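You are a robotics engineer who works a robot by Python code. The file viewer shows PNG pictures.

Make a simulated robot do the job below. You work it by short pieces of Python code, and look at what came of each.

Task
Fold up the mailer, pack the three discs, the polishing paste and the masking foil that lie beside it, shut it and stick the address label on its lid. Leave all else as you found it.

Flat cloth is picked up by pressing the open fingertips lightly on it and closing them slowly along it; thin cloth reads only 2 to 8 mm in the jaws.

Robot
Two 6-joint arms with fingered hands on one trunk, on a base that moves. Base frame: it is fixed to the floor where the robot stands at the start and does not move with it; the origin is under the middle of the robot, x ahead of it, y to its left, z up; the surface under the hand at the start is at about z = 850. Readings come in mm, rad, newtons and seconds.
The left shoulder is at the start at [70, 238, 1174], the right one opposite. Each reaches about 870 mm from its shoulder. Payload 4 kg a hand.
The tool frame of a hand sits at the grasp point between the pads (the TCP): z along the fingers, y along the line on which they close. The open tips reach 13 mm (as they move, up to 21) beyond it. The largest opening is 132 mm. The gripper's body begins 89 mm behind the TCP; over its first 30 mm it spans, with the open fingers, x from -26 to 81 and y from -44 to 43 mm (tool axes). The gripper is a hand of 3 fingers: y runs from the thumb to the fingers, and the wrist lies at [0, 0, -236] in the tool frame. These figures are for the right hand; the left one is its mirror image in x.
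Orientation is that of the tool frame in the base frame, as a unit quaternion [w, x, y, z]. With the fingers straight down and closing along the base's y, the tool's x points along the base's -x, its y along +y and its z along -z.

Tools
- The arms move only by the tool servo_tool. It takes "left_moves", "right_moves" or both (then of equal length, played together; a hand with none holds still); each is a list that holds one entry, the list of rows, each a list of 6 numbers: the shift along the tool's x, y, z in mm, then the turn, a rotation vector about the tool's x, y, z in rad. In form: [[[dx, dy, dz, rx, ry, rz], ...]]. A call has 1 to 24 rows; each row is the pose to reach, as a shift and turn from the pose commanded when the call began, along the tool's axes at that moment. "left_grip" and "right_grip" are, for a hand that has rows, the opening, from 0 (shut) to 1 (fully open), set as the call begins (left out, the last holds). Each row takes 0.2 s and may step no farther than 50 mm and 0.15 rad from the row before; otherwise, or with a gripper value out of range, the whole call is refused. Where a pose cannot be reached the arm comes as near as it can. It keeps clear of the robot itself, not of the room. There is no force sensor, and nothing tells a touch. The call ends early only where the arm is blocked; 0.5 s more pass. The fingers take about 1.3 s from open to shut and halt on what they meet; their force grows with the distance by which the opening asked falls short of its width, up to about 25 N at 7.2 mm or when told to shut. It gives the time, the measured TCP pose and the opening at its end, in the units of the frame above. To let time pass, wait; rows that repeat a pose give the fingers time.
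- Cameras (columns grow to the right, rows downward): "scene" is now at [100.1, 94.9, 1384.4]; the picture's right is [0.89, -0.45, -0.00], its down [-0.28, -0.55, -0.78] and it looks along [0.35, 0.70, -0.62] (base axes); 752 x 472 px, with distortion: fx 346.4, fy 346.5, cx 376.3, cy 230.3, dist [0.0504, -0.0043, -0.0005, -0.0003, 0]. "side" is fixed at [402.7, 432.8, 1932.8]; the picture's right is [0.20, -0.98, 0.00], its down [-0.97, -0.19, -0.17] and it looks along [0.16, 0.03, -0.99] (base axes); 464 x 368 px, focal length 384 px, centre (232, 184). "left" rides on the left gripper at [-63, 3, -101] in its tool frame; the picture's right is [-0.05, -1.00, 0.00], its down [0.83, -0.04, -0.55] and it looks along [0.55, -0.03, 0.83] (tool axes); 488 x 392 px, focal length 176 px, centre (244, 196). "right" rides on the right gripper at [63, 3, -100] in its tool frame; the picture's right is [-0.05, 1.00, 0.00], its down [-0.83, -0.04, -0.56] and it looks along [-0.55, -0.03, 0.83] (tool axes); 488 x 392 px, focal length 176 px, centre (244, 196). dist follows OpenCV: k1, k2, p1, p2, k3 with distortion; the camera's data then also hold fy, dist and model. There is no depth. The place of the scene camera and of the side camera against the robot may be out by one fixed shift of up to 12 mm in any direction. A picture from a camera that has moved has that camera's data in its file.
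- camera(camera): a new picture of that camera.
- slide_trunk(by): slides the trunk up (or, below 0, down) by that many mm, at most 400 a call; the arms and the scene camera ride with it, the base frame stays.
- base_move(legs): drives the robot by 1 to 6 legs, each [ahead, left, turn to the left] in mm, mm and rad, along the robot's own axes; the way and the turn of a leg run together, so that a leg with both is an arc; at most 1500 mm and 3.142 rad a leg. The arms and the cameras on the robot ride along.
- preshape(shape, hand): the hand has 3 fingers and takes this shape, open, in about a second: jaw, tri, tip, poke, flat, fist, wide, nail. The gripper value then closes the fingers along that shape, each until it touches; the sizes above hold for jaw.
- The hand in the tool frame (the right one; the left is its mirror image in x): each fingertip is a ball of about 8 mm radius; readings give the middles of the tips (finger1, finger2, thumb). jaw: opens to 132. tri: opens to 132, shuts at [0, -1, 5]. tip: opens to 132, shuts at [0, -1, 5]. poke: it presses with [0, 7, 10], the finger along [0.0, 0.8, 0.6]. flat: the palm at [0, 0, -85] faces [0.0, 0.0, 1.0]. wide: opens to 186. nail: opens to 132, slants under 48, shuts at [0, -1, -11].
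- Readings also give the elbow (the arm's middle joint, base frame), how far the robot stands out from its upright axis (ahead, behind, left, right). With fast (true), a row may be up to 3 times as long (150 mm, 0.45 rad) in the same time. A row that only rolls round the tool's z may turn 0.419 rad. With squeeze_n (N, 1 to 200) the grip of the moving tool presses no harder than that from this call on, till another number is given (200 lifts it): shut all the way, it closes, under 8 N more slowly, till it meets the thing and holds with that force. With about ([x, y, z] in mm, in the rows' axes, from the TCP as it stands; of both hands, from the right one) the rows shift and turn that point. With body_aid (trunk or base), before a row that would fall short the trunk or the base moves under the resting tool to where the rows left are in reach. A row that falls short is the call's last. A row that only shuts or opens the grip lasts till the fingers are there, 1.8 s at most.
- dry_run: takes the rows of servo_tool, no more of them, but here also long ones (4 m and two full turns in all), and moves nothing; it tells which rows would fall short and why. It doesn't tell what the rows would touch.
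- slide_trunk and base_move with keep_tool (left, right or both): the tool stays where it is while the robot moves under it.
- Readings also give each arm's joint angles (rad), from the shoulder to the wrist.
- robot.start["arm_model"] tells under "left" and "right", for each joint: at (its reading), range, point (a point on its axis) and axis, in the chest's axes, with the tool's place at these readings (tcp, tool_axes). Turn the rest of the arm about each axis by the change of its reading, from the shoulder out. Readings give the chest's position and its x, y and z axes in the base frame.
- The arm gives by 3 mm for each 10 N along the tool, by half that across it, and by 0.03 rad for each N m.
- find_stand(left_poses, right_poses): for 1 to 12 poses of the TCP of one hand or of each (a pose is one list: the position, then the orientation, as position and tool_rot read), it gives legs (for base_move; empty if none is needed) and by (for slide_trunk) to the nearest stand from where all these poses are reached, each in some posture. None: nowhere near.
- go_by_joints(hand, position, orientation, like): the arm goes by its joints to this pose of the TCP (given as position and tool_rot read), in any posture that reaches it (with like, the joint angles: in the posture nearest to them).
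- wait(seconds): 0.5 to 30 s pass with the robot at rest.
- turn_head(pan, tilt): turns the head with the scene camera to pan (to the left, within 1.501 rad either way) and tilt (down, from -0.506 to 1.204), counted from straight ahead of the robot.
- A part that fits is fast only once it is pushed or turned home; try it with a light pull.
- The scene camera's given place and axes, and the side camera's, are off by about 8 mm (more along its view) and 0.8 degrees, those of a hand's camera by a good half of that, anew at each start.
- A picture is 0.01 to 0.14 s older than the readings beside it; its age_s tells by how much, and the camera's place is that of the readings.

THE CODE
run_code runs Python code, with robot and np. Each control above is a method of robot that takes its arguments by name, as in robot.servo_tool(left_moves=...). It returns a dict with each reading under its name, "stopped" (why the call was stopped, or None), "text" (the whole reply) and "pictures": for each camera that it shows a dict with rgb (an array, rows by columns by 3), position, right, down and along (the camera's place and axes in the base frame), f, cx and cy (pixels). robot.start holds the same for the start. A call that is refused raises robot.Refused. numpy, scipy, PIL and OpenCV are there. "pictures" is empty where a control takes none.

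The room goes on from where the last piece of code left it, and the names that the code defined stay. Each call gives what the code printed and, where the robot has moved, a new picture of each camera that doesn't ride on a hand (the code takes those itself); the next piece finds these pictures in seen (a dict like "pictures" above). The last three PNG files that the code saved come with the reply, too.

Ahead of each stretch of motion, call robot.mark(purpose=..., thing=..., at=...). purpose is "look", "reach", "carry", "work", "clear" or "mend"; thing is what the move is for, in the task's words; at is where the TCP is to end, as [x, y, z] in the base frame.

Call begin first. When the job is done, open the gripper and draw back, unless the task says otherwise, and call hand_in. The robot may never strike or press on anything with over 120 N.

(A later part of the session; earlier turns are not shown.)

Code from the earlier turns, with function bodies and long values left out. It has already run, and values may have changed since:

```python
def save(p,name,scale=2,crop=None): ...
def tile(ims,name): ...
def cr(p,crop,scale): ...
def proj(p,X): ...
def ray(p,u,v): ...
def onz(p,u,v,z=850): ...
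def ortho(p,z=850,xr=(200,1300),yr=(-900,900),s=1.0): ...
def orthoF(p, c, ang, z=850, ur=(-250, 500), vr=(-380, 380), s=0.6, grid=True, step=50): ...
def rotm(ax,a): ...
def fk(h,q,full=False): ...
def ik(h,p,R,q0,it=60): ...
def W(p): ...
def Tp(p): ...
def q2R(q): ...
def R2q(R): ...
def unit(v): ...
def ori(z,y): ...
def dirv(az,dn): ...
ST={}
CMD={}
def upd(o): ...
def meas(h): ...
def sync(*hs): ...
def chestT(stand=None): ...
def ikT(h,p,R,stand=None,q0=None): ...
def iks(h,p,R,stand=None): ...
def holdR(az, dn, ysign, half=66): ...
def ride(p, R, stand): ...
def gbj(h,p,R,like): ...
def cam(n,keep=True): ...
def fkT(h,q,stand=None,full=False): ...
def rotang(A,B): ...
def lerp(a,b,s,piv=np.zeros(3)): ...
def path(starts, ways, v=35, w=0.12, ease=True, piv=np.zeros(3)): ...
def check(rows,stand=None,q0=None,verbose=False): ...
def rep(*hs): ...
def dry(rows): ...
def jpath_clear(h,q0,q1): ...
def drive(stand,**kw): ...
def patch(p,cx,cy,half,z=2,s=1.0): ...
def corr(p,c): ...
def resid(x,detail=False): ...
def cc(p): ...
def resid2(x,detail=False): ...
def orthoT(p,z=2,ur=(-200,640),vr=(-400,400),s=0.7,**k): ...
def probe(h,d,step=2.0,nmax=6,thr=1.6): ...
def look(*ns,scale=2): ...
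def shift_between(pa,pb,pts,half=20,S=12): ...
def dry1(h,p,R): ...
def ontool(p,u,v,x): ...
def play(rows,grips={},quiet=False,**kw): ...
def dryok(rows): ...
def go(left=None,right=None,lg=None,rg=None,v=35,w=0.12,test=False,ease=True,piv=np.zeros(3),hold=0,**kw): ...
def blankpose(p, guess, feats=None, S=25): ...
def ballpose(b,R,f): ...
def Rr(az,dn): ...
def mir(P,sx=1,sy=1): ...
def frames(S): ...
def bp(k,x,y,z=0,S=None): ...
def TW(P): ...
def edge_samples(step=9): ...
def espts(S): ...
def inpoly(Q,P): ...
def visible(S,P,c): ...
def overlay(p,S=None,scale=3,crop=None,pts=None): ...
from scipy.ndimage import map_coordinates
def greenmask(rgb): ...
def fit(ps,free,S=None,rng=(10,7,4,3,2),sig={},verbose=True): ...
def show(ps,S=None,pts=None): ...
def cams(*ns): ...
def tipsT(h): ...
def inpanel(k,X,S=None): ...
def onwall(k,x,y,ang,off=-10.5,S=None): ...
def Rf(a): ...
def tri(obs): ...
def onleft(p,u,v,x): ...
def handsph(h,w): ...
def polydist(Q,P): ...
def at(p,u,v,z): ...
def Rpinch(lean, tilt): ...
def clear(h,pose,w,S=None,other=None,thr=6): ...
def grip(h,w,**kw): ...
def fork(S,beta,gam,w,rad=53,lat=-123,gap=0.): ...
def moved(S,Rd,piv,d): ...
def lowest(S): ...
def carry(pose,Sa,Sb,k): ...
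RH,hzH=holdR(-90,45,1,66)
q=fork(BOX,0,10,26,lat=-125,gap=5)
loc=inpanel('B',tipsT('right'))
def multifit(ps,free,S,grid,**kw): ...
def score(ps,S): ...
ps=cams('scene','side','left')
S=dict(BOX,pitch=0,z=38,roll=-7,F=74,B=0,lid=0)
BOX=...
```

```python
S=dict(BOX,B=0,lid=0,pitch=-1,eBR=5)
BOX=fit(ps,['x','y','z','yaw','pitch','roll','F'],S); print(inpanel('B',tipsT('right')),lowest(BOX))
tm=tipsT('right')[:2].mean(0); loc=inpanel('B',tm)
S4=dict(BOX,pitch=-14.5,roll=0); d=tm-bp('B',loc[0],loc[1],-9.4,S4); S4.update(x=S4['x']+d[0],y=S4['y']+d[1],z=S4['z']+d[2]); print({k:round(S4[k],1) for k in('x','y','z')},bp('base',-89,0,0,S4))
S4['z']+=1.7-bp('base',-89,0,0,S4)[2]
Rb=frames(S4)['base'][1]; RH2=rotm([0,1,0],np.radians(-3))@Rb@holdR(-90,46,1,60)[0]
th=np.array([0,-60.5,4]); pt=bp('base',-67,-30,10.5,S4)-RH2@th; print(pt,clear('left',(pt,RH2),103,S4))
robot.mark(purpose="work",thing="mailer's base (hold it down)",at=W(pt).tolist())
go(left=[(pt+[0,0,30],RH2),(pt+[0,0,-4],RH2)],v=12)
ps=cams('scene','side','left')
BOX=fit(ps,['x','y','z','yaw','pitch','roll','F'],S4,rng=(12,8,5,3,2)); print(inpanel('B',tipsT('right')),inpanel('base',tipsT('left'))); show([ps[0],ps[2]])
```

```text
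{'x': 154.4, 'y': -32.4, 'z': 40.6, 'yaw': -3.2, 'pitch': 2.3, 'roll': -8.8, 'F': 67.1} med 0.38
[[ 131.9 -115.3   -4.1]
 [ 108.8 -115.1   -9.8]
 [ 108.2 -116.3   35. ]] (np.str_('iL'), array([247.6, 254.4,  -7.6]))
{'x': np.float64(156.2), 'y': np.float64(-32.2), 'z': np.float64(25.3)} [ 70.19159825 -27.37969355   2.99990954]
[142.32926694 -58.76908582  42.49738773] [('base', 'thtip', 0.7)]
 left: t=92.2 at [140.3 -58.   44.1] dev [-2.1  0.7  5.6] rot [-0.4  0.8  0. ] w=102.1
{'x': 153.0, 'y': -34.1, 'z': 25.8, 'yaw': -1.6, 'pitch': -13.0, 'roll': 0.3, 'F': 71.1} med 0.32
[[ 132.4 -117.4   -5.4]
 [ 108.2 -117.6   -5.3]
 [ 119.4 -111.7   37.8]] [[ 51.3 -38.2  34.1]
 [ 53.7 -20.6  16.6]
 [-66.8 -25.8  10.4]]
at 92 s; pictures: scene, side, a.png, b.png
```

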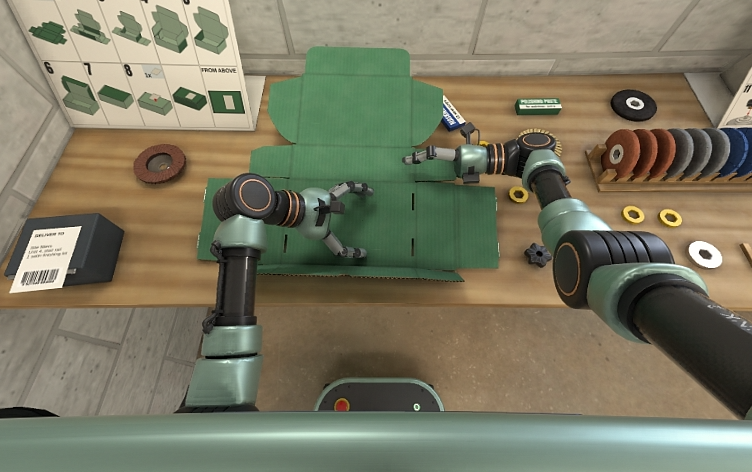

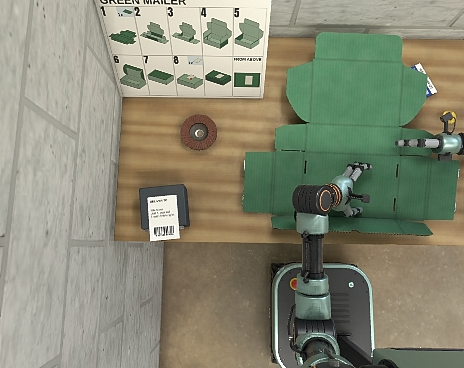

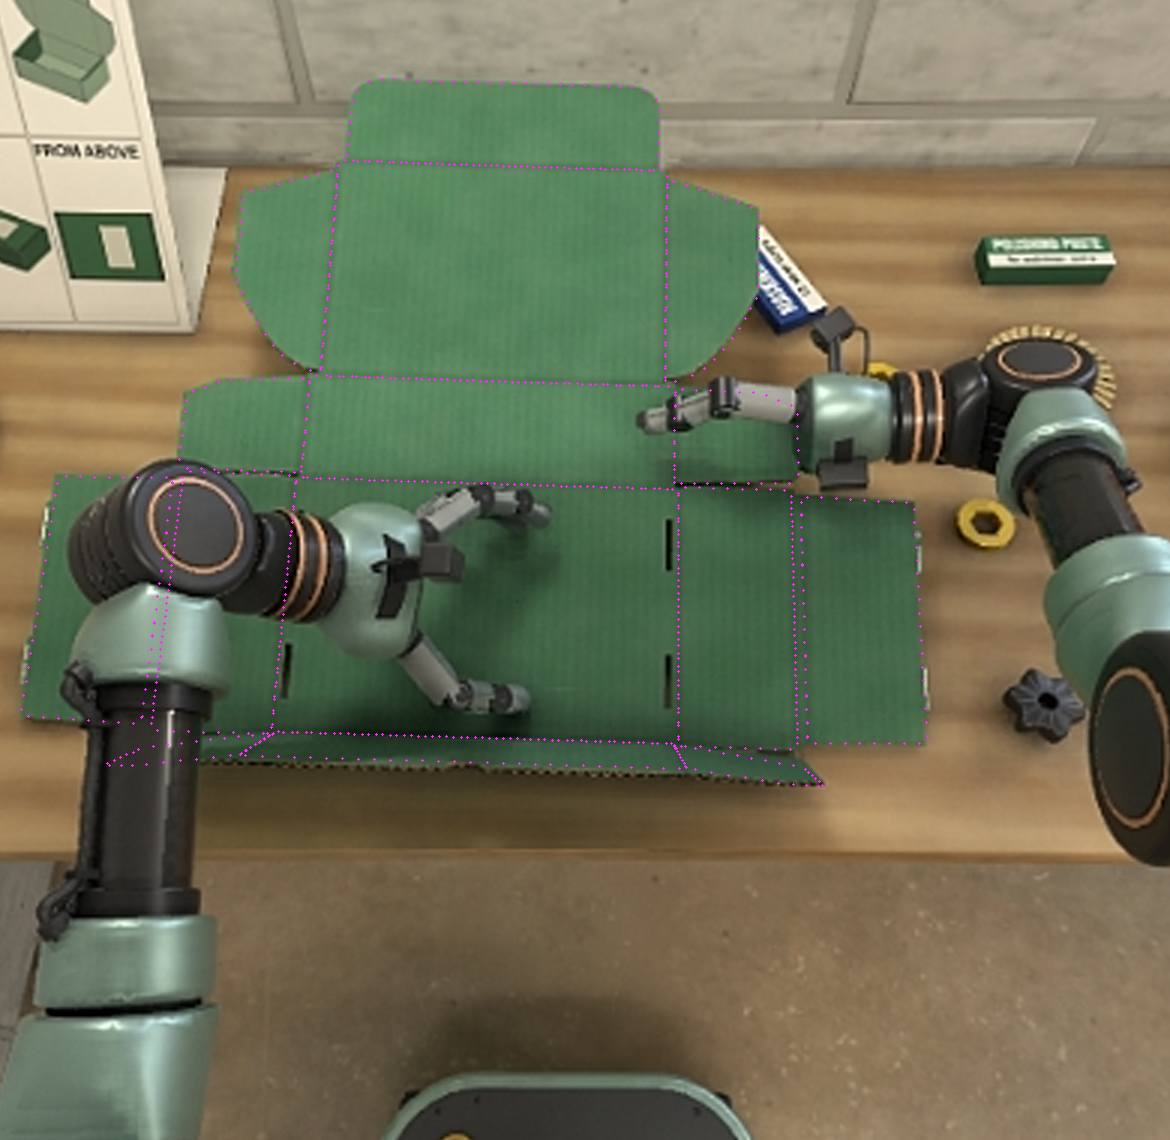

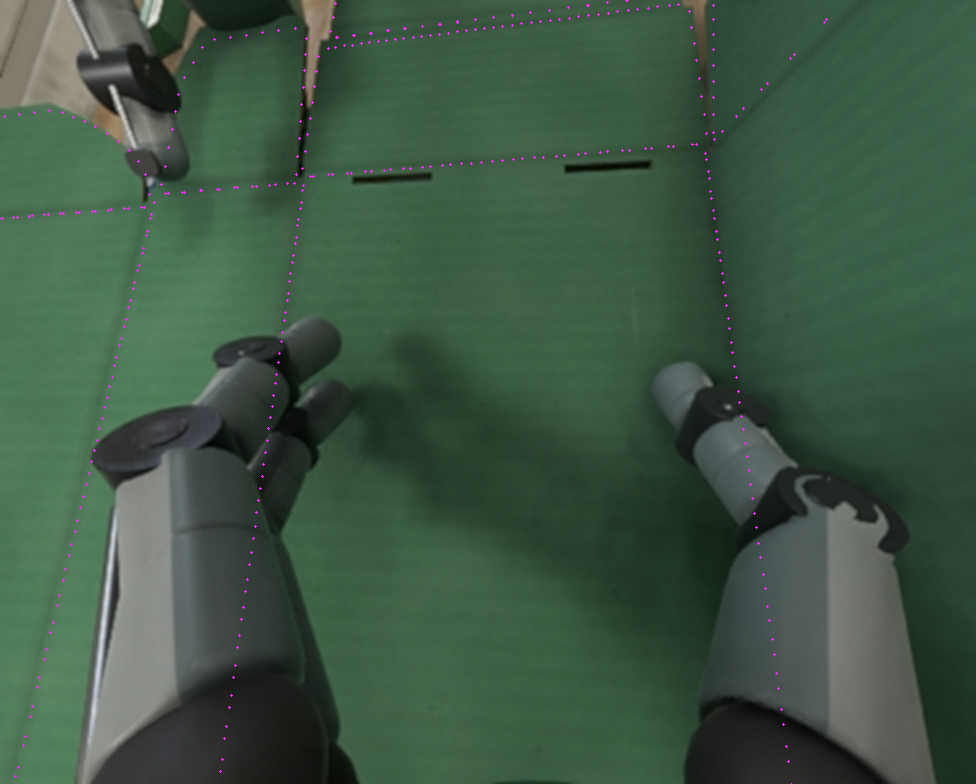

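```python
robot.mark(purpose="work",thing="mailer's back wall",at=W(fork(BOX,0,10,26,lat=-121)[0]).tolist())
go(right=[fork(BOX,0,10,26,lat=-121,gap=1)],v=8)
ps=cams('scene','side','left')
BOX=fit(ps,['x','y','z','yaw','pitch','roll','F','B'],rng=(8,5,3,2),sig=dict(B=2)); print(inpanel('B',tipsT('right')),inpanel('base',tipsT('left')))
fc=bp('base',-89,0); fc[2]=1.7
def rock(p,B):
    S=dict(BOX,pitch=p,roll=0,B=B); d=fc-bp('base',-89,0,0,S); S.update(x=S['x']+d[0],y=S['y']+d[1],z=S['z']+d[2]); return S
thb=inpanel('base',tipsT('left')[2])
wl=[];wr=[]
for p,B,b,g,ex,press in((-10,11,0,11,-1.0,5),(-6.5,22,1,12,0,5.5),(-3,36,3,12,0,6),(0,50,6,10,0.8,7)):
    S=rock(p,B); R=rotm([0,1,0],np.radians(ex))@frames(S)['base'][1]@holdR(-90,46,1,60)[0]
    wl.append((bp('base',thb[0]+1,thb[1],10.5,S)-R@th-[0,0,press],R)); wr.append(fork(S,b,g,22,lat=-121))
    print(p,B,wl[-1][0].round(0),wr[-1][0].round(0),clear('right',wr[-1],22,dict(S,eBR=g),other=(wl[-1],102),thr=2))
rows=go(left=wl,right=wr,v=8,w=0.08,test=True)
```

```text
right: t=93.3 at [ 282.4 -159.2   67.3] dev [-3.3  0.5 -0.6] rot [0.  0.2 0.1] w=26.2
{'x': 152.7, 'y': -33.8, 'z': 24.0, 'yaw': -1.6, 'pitch': -14.9, 'roll': -0.1, 'F': 75.0, 'B': -3.8} med 0.3
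[[ 152.1 -120.1  -11.1]
 [ 127.9 -119.7  -11.2]
 [ 138.7 -114.2   32. ]] [[ 53.4 -38.7  33.1]
 [ 55.2 -21.   15.6]
 [-65.4 -26.1  13.7]]
-10 11 [146. -57.  30.] [ 284. -159.   61.] [('B', 'f1tip', -0.0), ('eBR', 'palm', -3.4)]
-6.5 22 [148. -57.  24.] [ 282. -159.   56.] [('B', 'f1tip', -0.0), ('eBR', 'palm', -3.4)]
-3 36 [150. -57.  18.] [ 276. -159.   52.] [('B', 'f2tip', -0.0), ('eBR', 'palm', -3.5)]
0 50 [151. -57.  12.] [ 268. -159.   49.] [('B', 'f2tip', -0.0), ('eBR', 'palm', -3.4)]
 check left: n=10 err=0.3 margin=0.30 jump=0.05 end=[0.15, -0.09, 0.0, 1.55, 0.69, -1.64, 0.03]
 check right: n=10 err=1.6 margin=0.15 jump=0.15 end=[0.65, 0.09, 0.0, 0.52, 1.47, -1.48, 0.29]
at 93 s; pictures: scene, side
```

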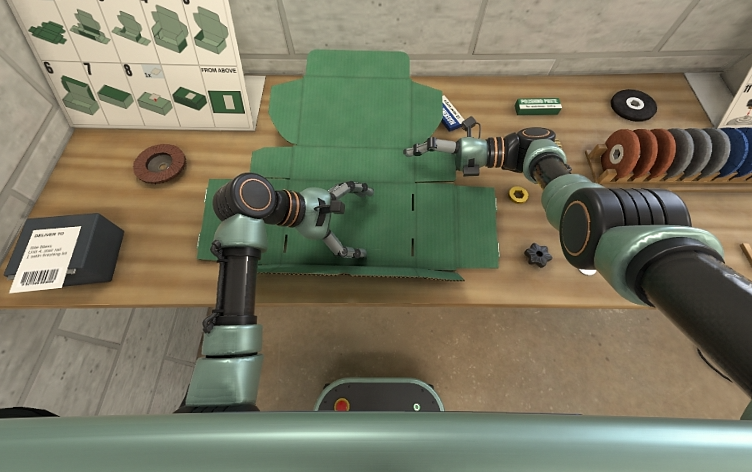

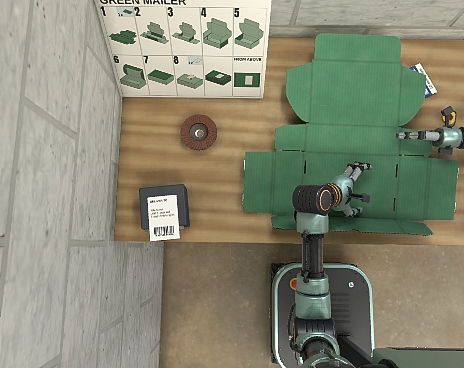

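```python
print(ST['right_joint angles'])
wl=[];wr=[]
for p,B,b,g,ex,press in((-10,11,-4,12,-1.0,5),(-6.5,22,-3,12,0,5.5),(-3,36,0,12,0,6),(0,50,5,10,0.8,7)):
    S=rock(p,B); R=rotm([0,1,0],np.radians(ex))@frames(S)['base'][1]@holdR(-90,46,1,60)[0]
    wl.append((bp('base',thb[0]+1,thb[1],10.5,S)-R@th-[0,0,press],R)); wr.append(fork(S,b,g,24,rad=51,lat=-122))
    print(clear('right',wr[-1],24,dict(S,eBR=g),other=(wl[-1],102),thr=2))
rows=go(left=wl,right=wr,v=8,w=0.08,test=True); check({'right':rows['right']},verbose=True)
robot.mark(purpose="work",thing="mailer's back wall",at=W(wr[-1][0]).tolist())
play(rows)
ps=cams('scene','side','left')
BOX=multifit(ps,['x','y','z','yaw','pitch','roll','F','B','lid'],S,dict(B=(38,48)),rng=(12,8,5,3,2)); print(inpanel('B',tipsT('right')),inpanel('base',tipsT('left'))); show([ps[0],ps[2],cam('right')])
```

```text
[0.801, 0.087, 0.0, 0.286, 1.478, -1.522, 0.862]
[('B', 'f1tip', -0.0), ('eBR', 'palm', -2.9)]
[('B', 'f2tip', -0.0), ('eBR', 'palm', -2.8)]
[('B', 'f2tip', -0.0), ('eBR', 'palm', -2.6)]
[('B', 'f2tip', -0.0), ('eBR', 'palm', -2.6)]
 check left: n=10 err=0.3 margin=0.30 jump=0.05 end=[0.15, -0.09, 0.0, 1.55, 0.69, -1.64, 0.03]
 check right: n=10 err=0.2 margin=0.26 jump=0.25 end=[0.63, 0.09, 0.0, 0.54, 1.49, -1.48, 0.29]
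right [ 285. -160.   66.] [ 0.79  0.09  0.    0.3   1.49 -1.5   0.83] 0.1
right [ 283. -160.   63.] [ 0.65  0.09  0.    0.55  1.51 -1.45  0.88] 0.1
right [ 282. -160.   60.] [ 0.6   0.09  0.    0.62  1.52 -1.43  0.84] 0.0
right [ 280. -160.   57.] [ 0.6   0.09  0.    0.61  1.53 -1.42  0.75] 0.2
right [ 278. -160.   55.] [ 0.6   0.09  0.    0.6   1.53 -1.43  0.66] 0.1
right [ 275. -159.   53.] [ 0.6   0.09  0.    0.6   1.53 -1.43  0.58] 0.1
right [ 273. -159.   51.] [ 0.6   0.09  0.    0.59  1.52 -1.44  0.5 ] 0.1
right [ 270. -160.   50.] [ 0.61  0.09  0.    0.57  1.51 -1.46  0.42] 0.2
right [ 267. -160.   49.] [ 0.62  0.09  0.    0.55  1.5  -1.47  0.34] 0.2
right [ 266. -160.   48.] [ 0.63  0.09  0.    0.54  1.49 -1.48  0.29] 0.1
 check right: n=10 err=0.2 margin=0.26 jump=0.25 end=[0.63, 0.09, 0.0, 0.54, 1.49, -1.48, 0.29]
 left: t=95.7 at [151.6 -58.7  21.2] dev [ 0.8 -1.6  9.5] rot [-0.5 -0.1 -0.3] w=104.3
 right: t=95.7 at [ 264.6 -161.4   48.5] dev [-1.  -1.5  0.5] rot [-0.1 -0.  -0.1] w=25.7
score 0.469 {'x': 157.5, 'y': -34.4, 'z': 3.2, 'yaw': -1.9, 'pitch': 3.6, 'roll': 0.2, 'F': 66.3, 'B': 52.7, 'lid': -2.9}
[[ 154.6 -120.5   -3.5]
 [ 130.8 -123.5   -4.1]
 [ 141.6 -115.4   37.9]] [[ 53.3 -36.9  30.4]
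 [ 53.6 -19.7  12.4]
 [-67.2 -27.4   6.8]]
at 96 s; pictures: scene, side, a.png, b.png, c.png
```

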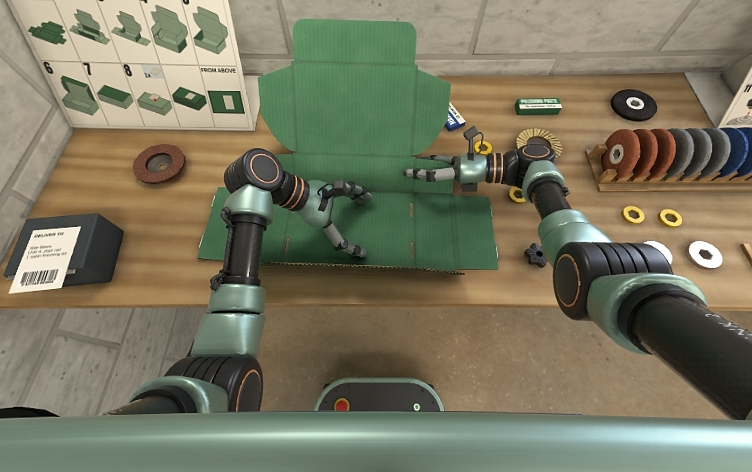

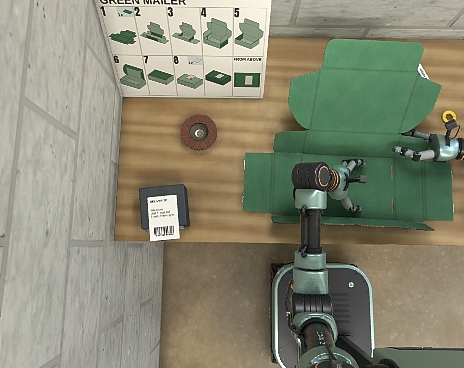

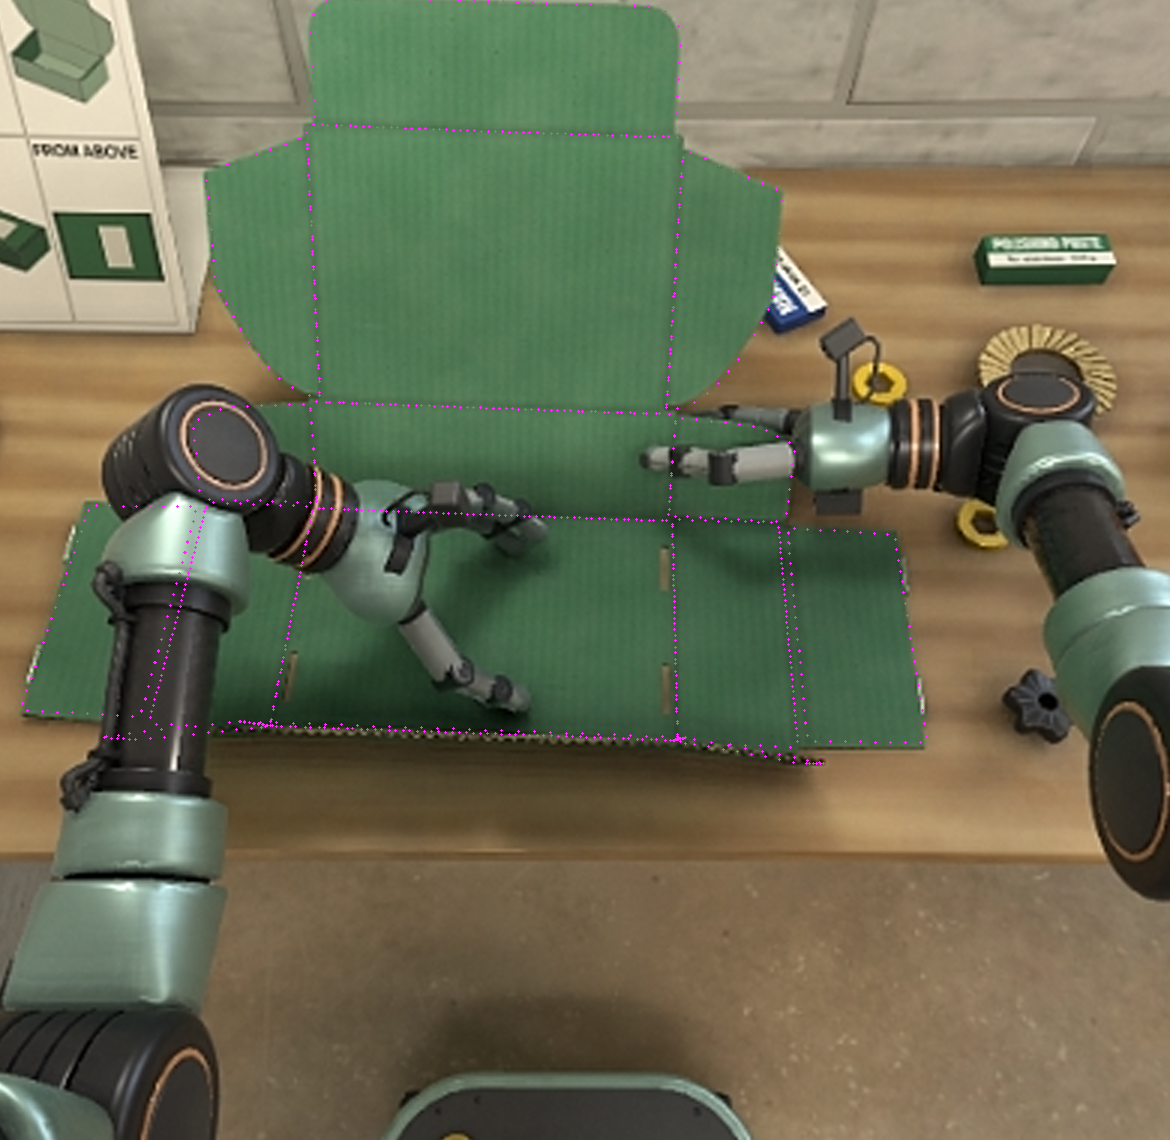

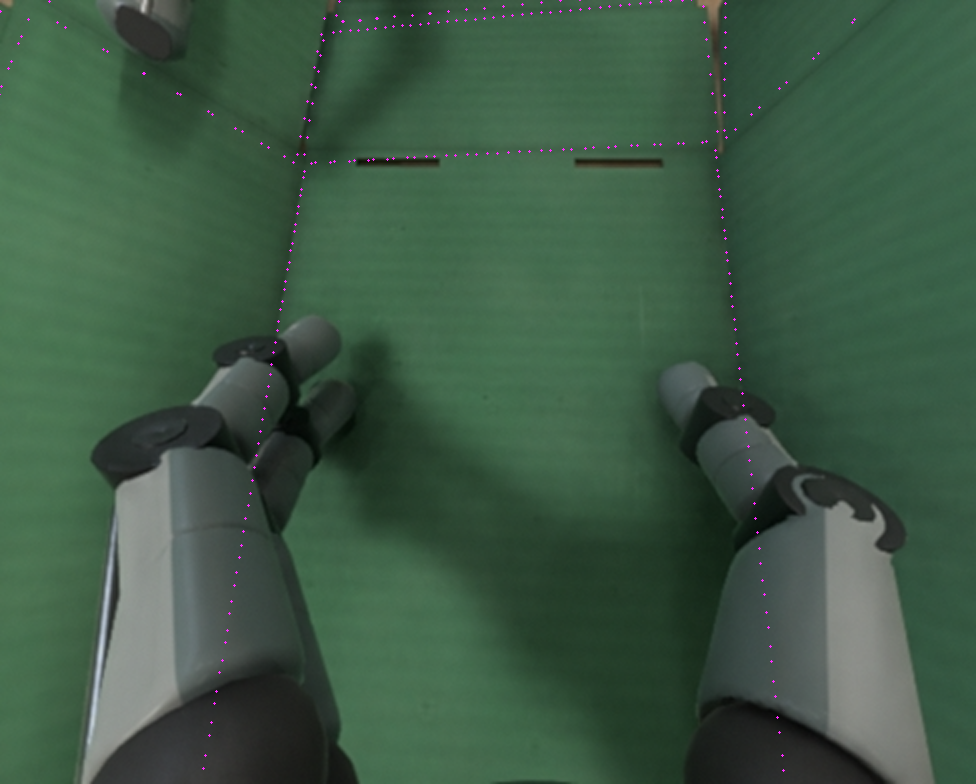

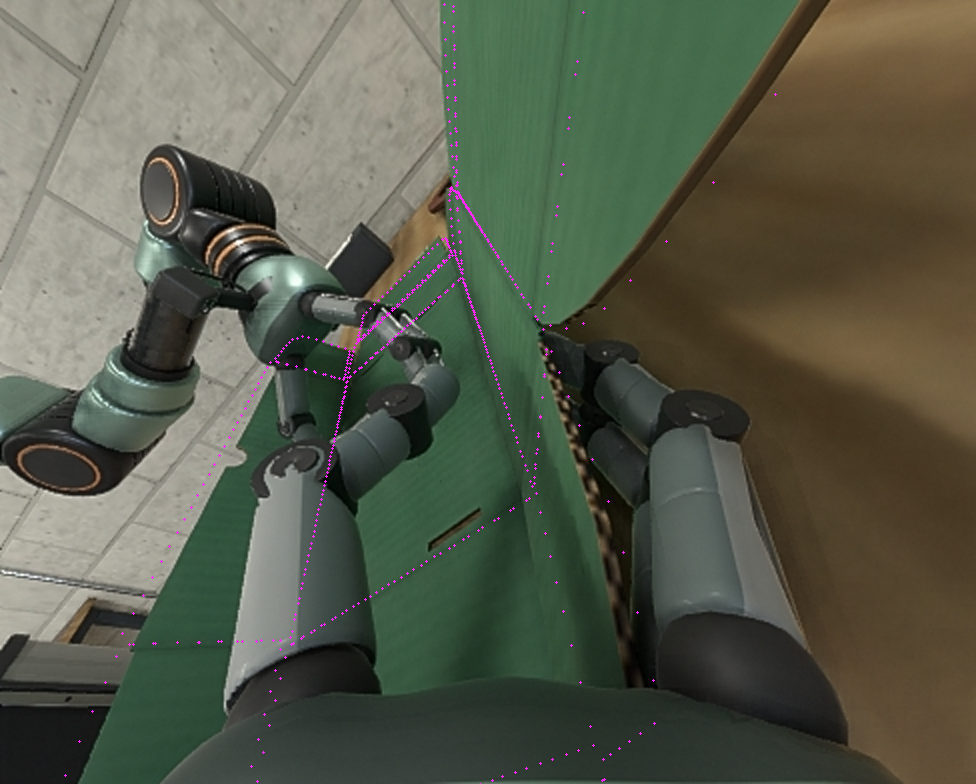

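```python
BOX.update(z=1.7,pitch=0,roll=0,B=48,lid=0,F=70)
BOX=fit(ps,['x','y','yaw','F','B','lid'],rng=(6,4,3,2)); print(inpanel('B',tipsT('right')))
def SB(B,**k): return dict(BOX,B=B,**k)
wr=[fork(SB(B),b,g,24,rad=53,lat=-122) for B,b,g in((60,10,9),(72,14,8),(84,17,6))]
pl,Rl=CMD['left']
go(left=[(pl+[0,0,1.2],Rl)]*3,right=wr,v=9,w=0.09)
ps=cams('scene','side','left')
BOX=multifit(ps,['x','y','yaw','F','B','lid'],BOX,dict(B=(76,84)),rng=(12,8,5,3,2)); print(inpanel('B',tipsT('right')),inpanel('base',tipsT('left'))); show([ps[0],ps[1],cam('right')])
```

```text
{'x': 155.1, 'y': -33.8, 'yaw': -2.1, 'F': 73.4, 'B': 49.4, 'lid': -5.4} med 0.37
[[ 152.7 -120.8   -8.9]
 [ 129.  -123.8   -9.4]
 [ 140.  -115.9   32.6]]
 left: t=97.8 at [151.6 -59.1  20.7] dev [ 0.7 -2.   7.8] rot [-0.4 -0.  -0.3] w=105.2
 right: t=97.8 at [ 234.4 -161.2   57.9] dev [ 0.2 -0.1  1.7] rot [-0.   0.2 -0.2] w=25.8
score 0.416 {'x': 156.1, 'y': -33.8, 'yaw': -2.1, 'F': 72.6, 'B': 81.1, 'lid': -0.9}
[[ 155.  -118.3   -5. ]
 [ 131.9 -126.7   -7.4]
 [ 140.8 -118.4   36.3]] [[ 56.6 -37.7  27.7]
 [ 57.4 -20.2  10.5]
 [-65.3 -27.9  12.6]]
at 98 s; pictures: scene, side, a.png, b.png, c.png
```

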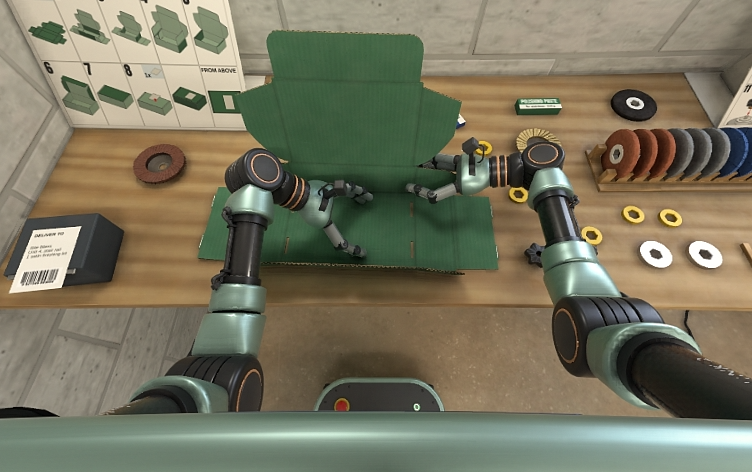

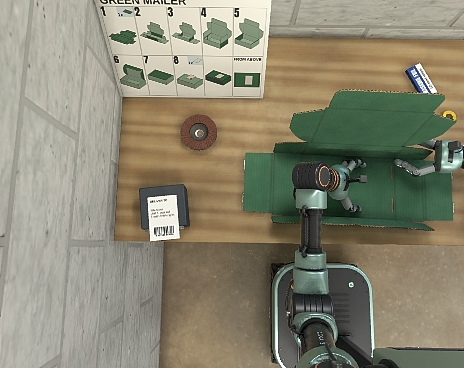

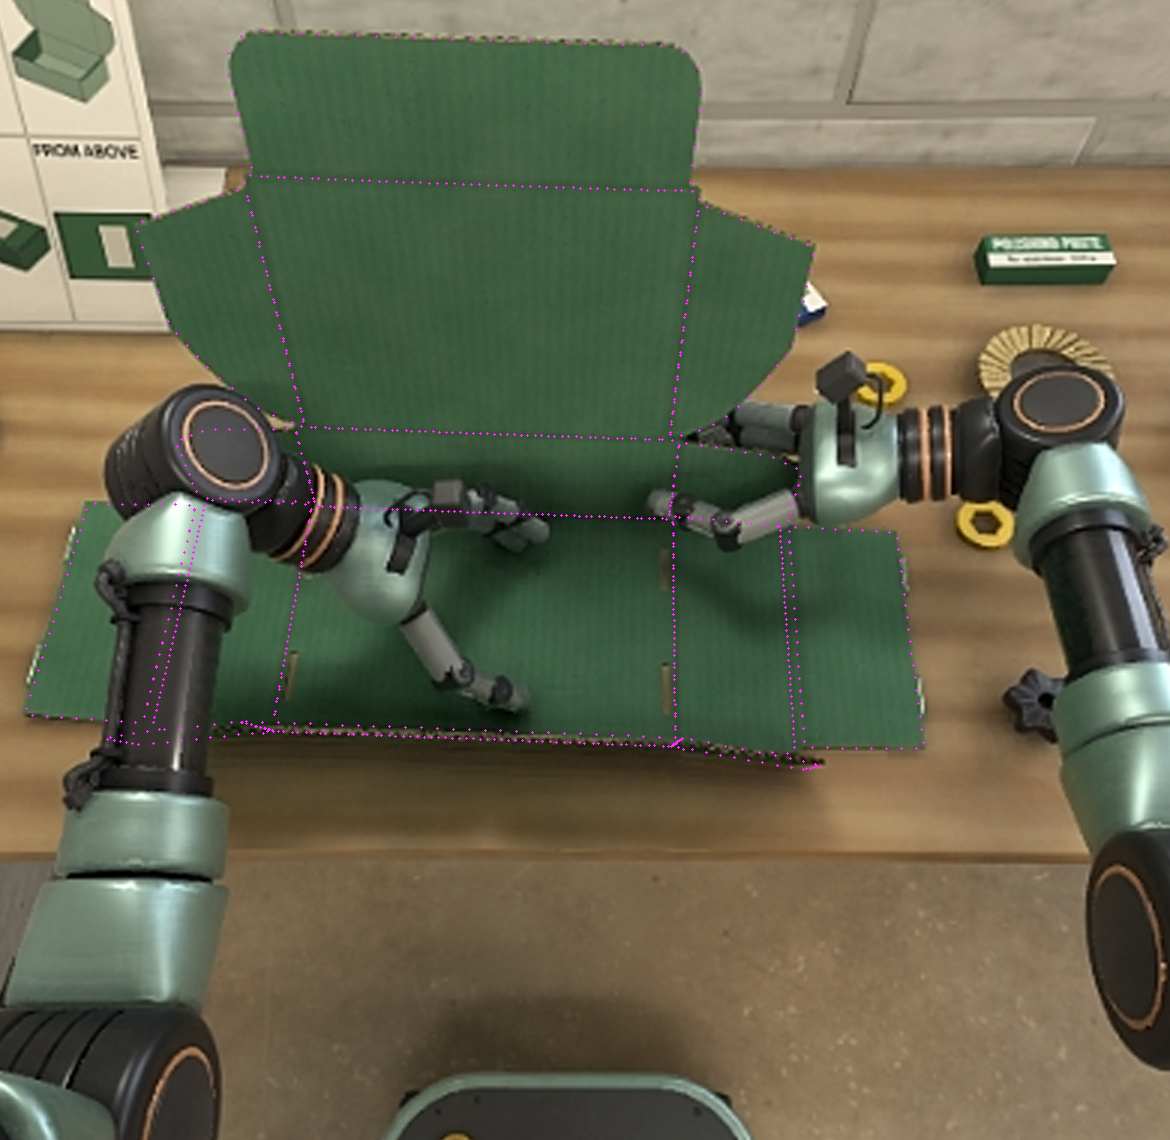

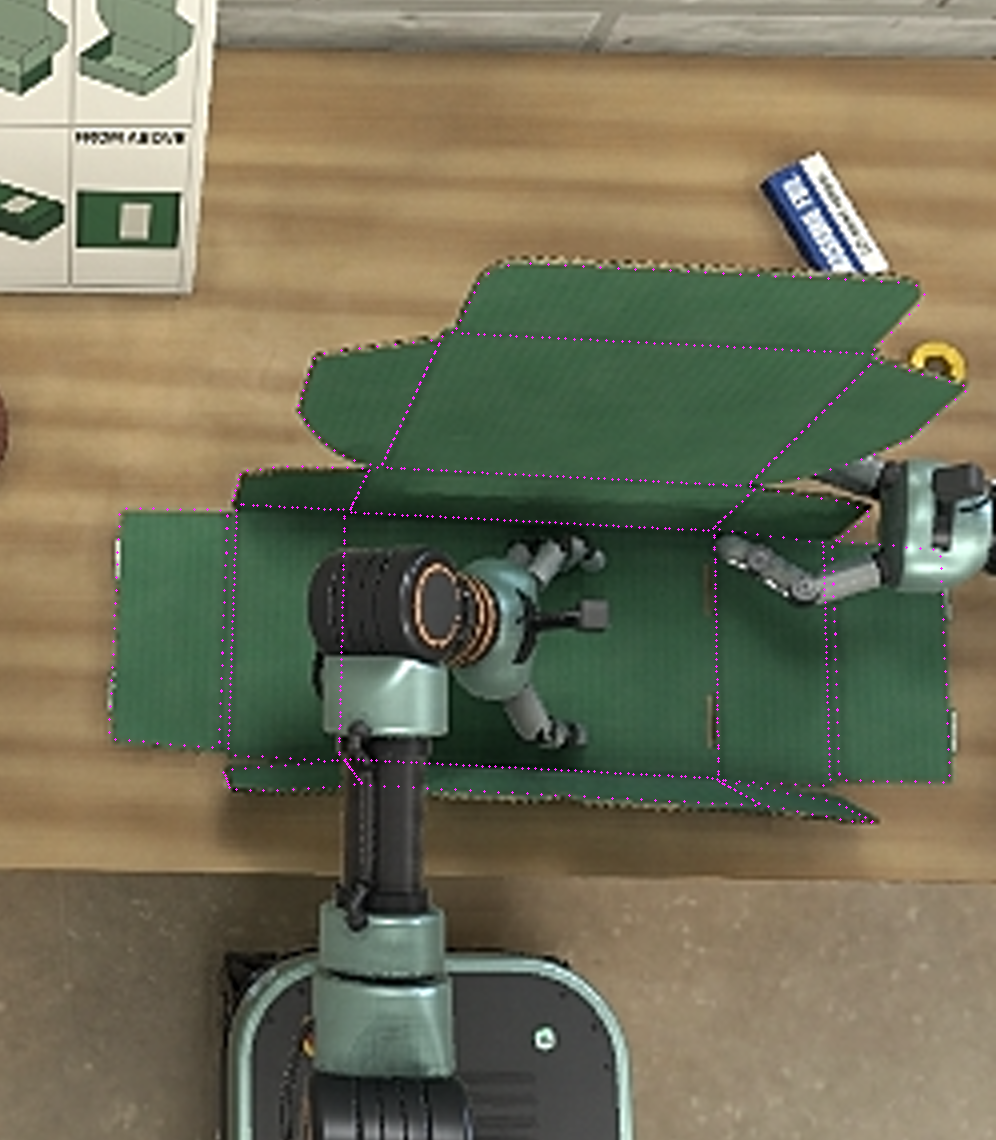

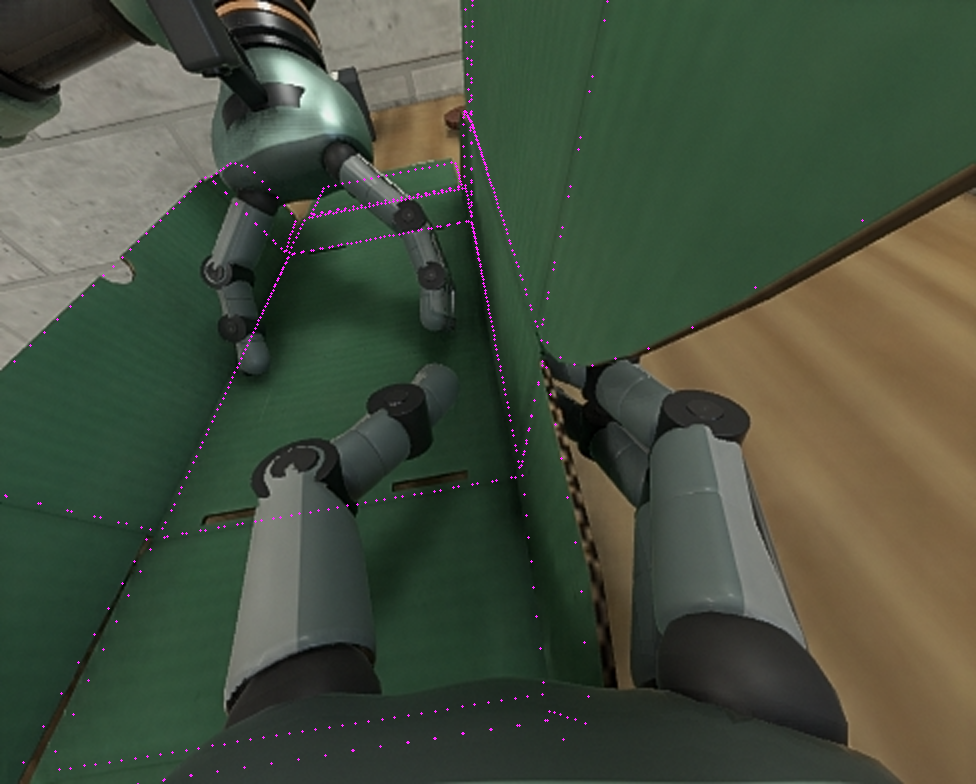

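```python
def pinchB(B,dz=0,dr=0):
    p,R=fork(SB(B),17,6,2.5,rad=53+dr,lat=-122); return (p+[0,0,dz],R)
print(clear('left',meas('left'),104,SB(103),other=(pinchB(103),3)))
go(right=[fork(SB(90),17,6,12,rad=53,lat=-122),pinchB(97),pinchB(104)],rg=0,v=8,w=0.07,hold=2)
print(ST['right_fingertips'])
go(right=[pinchB(105,-3.5)],v=4)
pl,Rl=CMD['left']
way=[(pl+[0,8,22],Rl),(pl+[-8,120,32],Rl),(pl+[-10,262,32],Rl)]
rows=path(CMD,{'left':way}); print([clear('left',q,104,SB(103)) for q in rows['left']], clear('left',way[-1],104,SB(137)))
robot.mark(purpose="clear",thing="mailer's base",at=W(way[-1][0]).tolist())
go(left=way,v=35)
ps=cams('scene','side','right')
BOX=multifit(ps,['x','y','yaw','F','B','lid'],BOX,dict(B=(92,102)),rng=(12,8,5,3,2)); print(inpanel('B',tipsT('right'))); rep('right'); show(ps)
```

```text
[('base', 'f2tip', 1.6), ('table', 'f2tip', 4.0)]
 right: t=99.9 at [ 226.9 -160.4   55.9] dev [-0.2  1.5  1.8] rot [ 0.3  0.3 -0.2] w=8.4
[[12.2, 18.2, 4.9], [-11.9, 13.6, 5.0], [0.1, 1.5, -0.4]]
 right: t=100.6 at [ 225.5 -159.8   54.3] dev [-0.7  2.   4. ] rot [ 0.5 -0.4 -0. ] w=8.4
[[('wL', 'wrist', 5.8)], [], [], [], [], [], [], [], []] []
 left: t=103.0 at [139.8 206.2  46. ] dev [-1.1  1.3  1.1] rot [-0.1 -0.  -0.2] w=102.4
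score 0.46 {'x': 155.3, 'y': -34.3, 'yaw': -2.0, 'F': 72.9, 'B': 92.8, 'lid': -1.4}
[[ 157.1 -116.8   -5.6]
 [ 133.5 -124.6   -5.9]
 [ 143.  -123.5    8.9]]
 right: t=103.0 at [ 227.2 -159.8   54.6] dev [1.  2.  4.3] rot [ 0.3 -0.5 -0.1] w=8.4
at 103 s; pictures: scene, side, a.png, b.png, c.png
```

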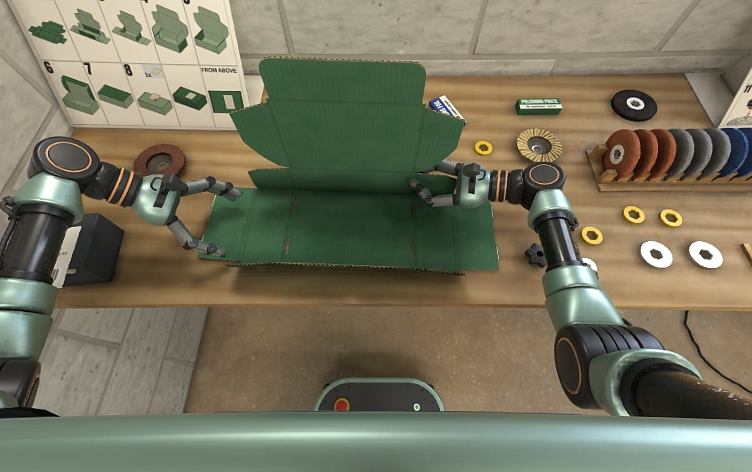

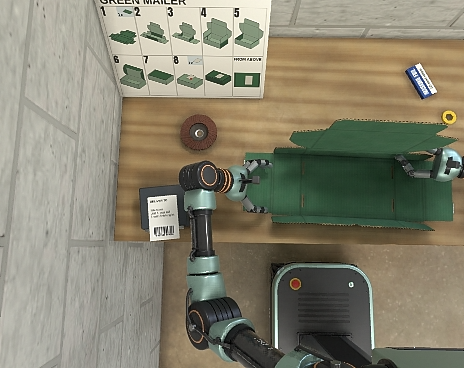

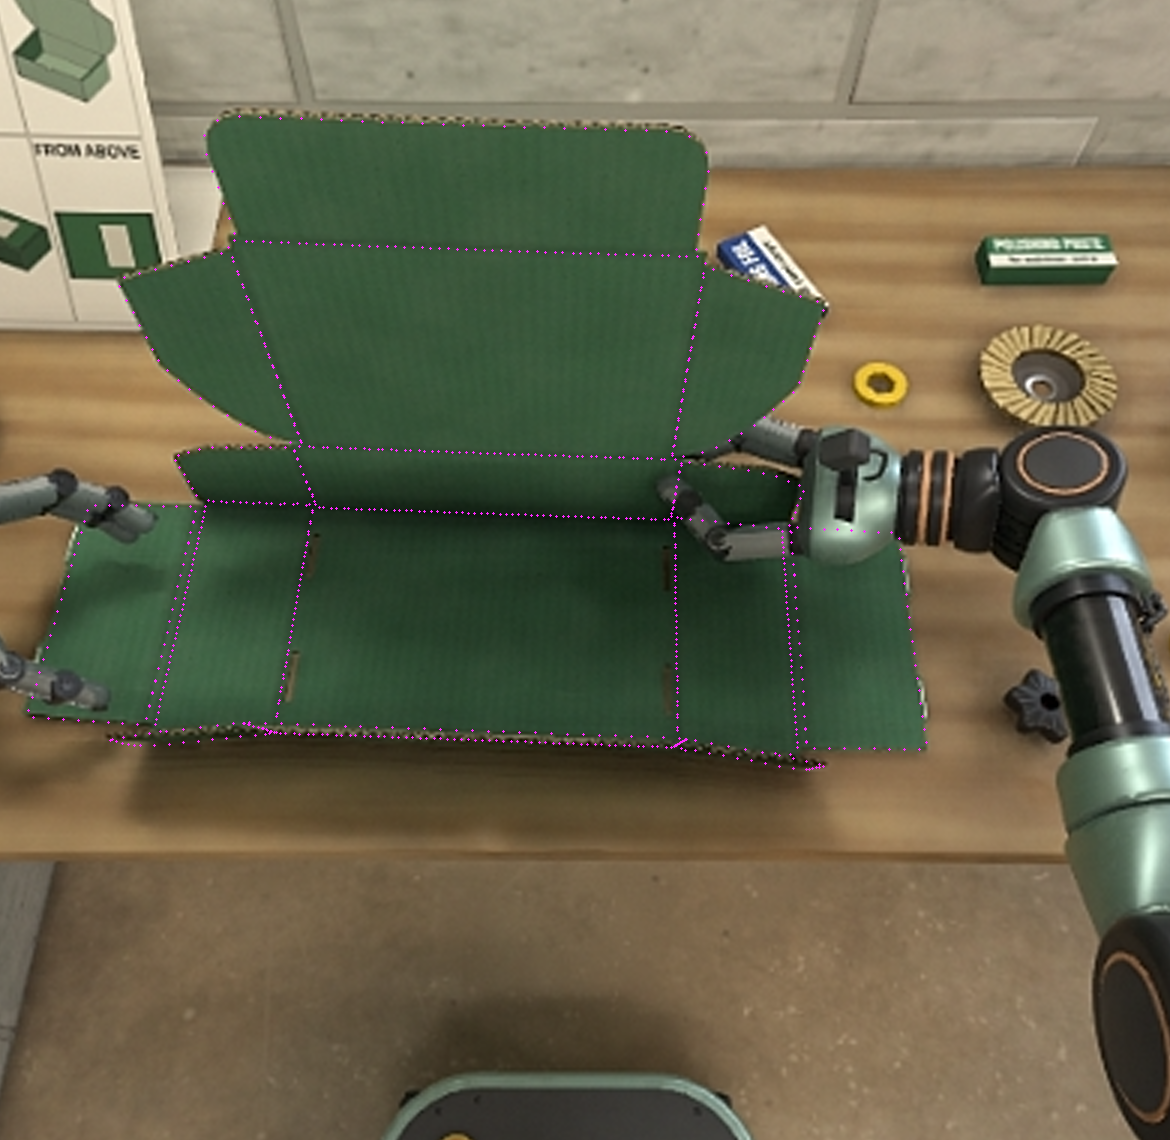

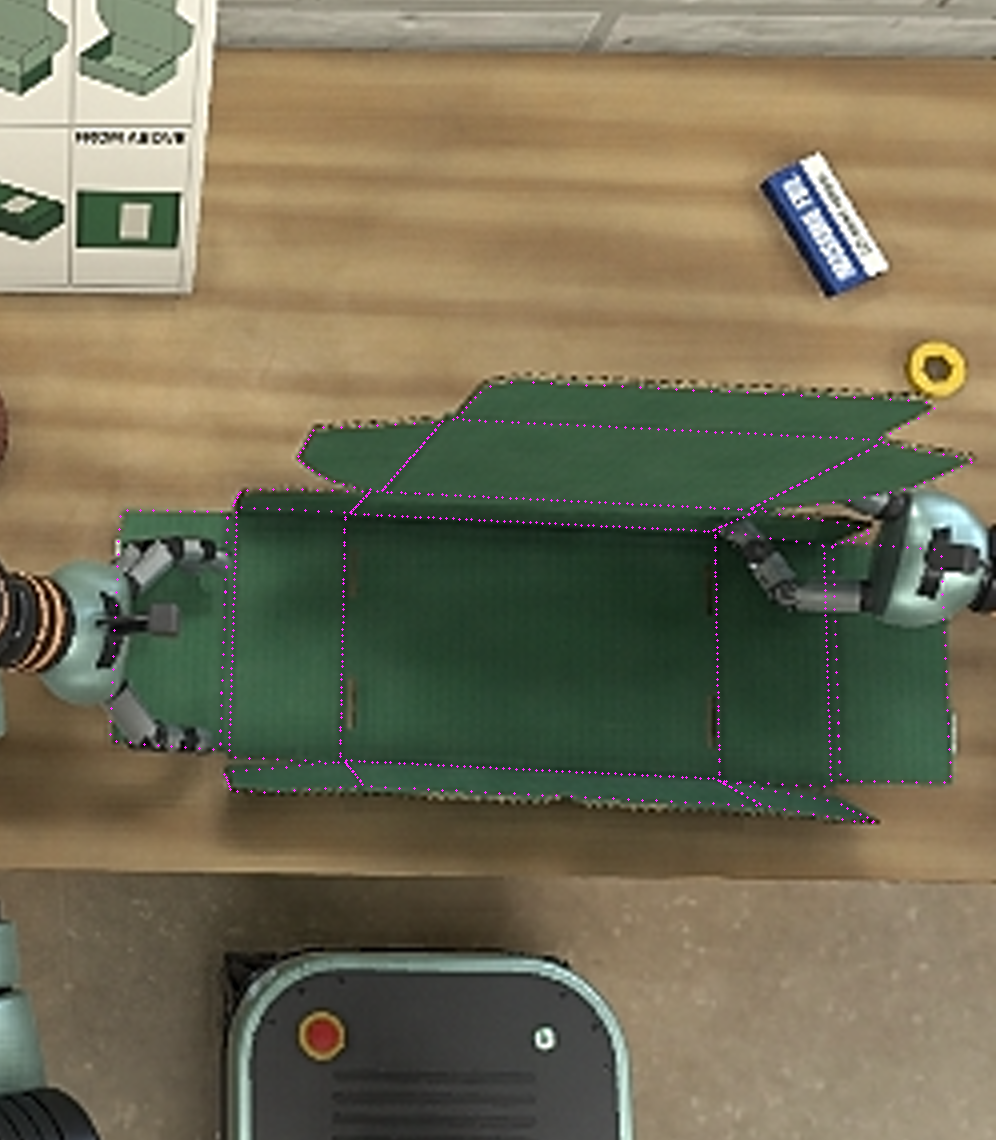

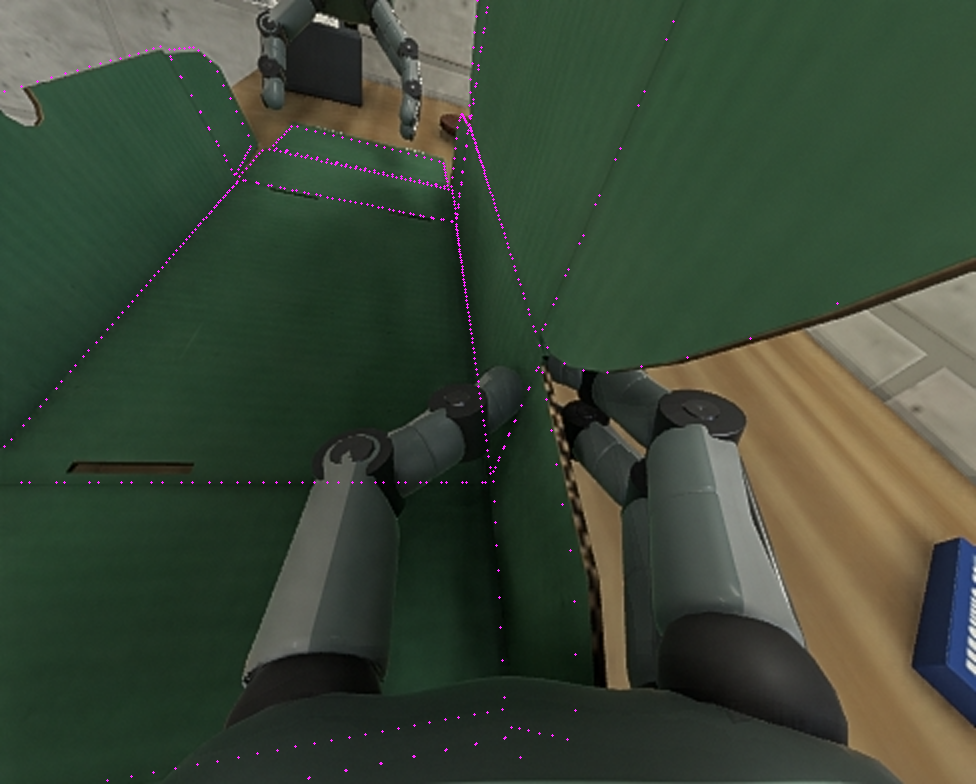

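```python
def pinch2(B,ahead,g,off,dz=-3.5,b=17):
    t,R=frames(SB(B))['B']; Rh=fork(SB(B+ahead),b,g,2.5)[1]
    return (t+R@np.array([89+54,-126.5,off])+[0,0,dz],Rh)
print(inpanel('B',meas('right')[0]),inpanel('B',CMD['right'][0]+[0,0,3.5]))
for B,a,g in((105,10,4),(118,8,1),(134,6,-4)):
    q=pinch2(B,a,g,10); print(B,q[0].round(0),clear('right',(q[0]+[0,0,3.5],q[1]),0,SB(B),thr=5))
robot.mark(purpose="work",thing="mailer's back wall",at=W(pinch2(134,6,-4,10)[0]).tolist())
go(right=[pinch2(105,10,4,10),pinch2(120,8,1,10)],v=7,w=0.07)
ps=cams('scene','side','right')
BOX=multifit(ps,['x','y','yaw','F','B','lid'],BOX,dict(B=(112,120)),rng=(12,8,5,3,2)); print(inpanel('B',tipsT('right')),inpanel('B',meas('right')[0])); show(ps)
```

```text
[ 142.5 -123.    10.2] [ 141.7 -125.1   11.2]
105 [ 216. -163.   48.] [('B', 'f10', -6.7), ('lid', 'f10', 2.2), ('eBR', 'f20', -9.0), ('wR', 'f11', 0.5)]
118 [ 206. -163.   41.] [('B', 'f10', -7.6), ('lid', 'f10', 2.1), ('eBR', 'f10', -9.9), ('wR', 'f11', 1.2)]
134 [ 195. -162.   30.] [('B', 'f10', -8.5), ('lid', 'f10', 1.9), ('eBR', 'f10', -9.4), ('wR', 'f11', 2.2), ('oR', 'th2', 3.2)]
 right: t=104.8 at [ 205.7 -160.4   46.2] dev [1.4 2.1 6.2] rot [ 0.6 -0.4 -0.2] w=8.5
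score 0.466 {'x': 155.0, 'y': -34.2, 'yaw': -2.1, 'F': 72.3, 'B': 117.9, 'lid': 4.2}
[[ 157.6 -116.6   -7.2]
 [ 133.8 -124.4   -6.8]
 [ 144.6 -124.7    7.5]] [ 144.1 -124.3    8.9]
at 105 s; pictures: scene, side, a.png, b.png, c.png
```

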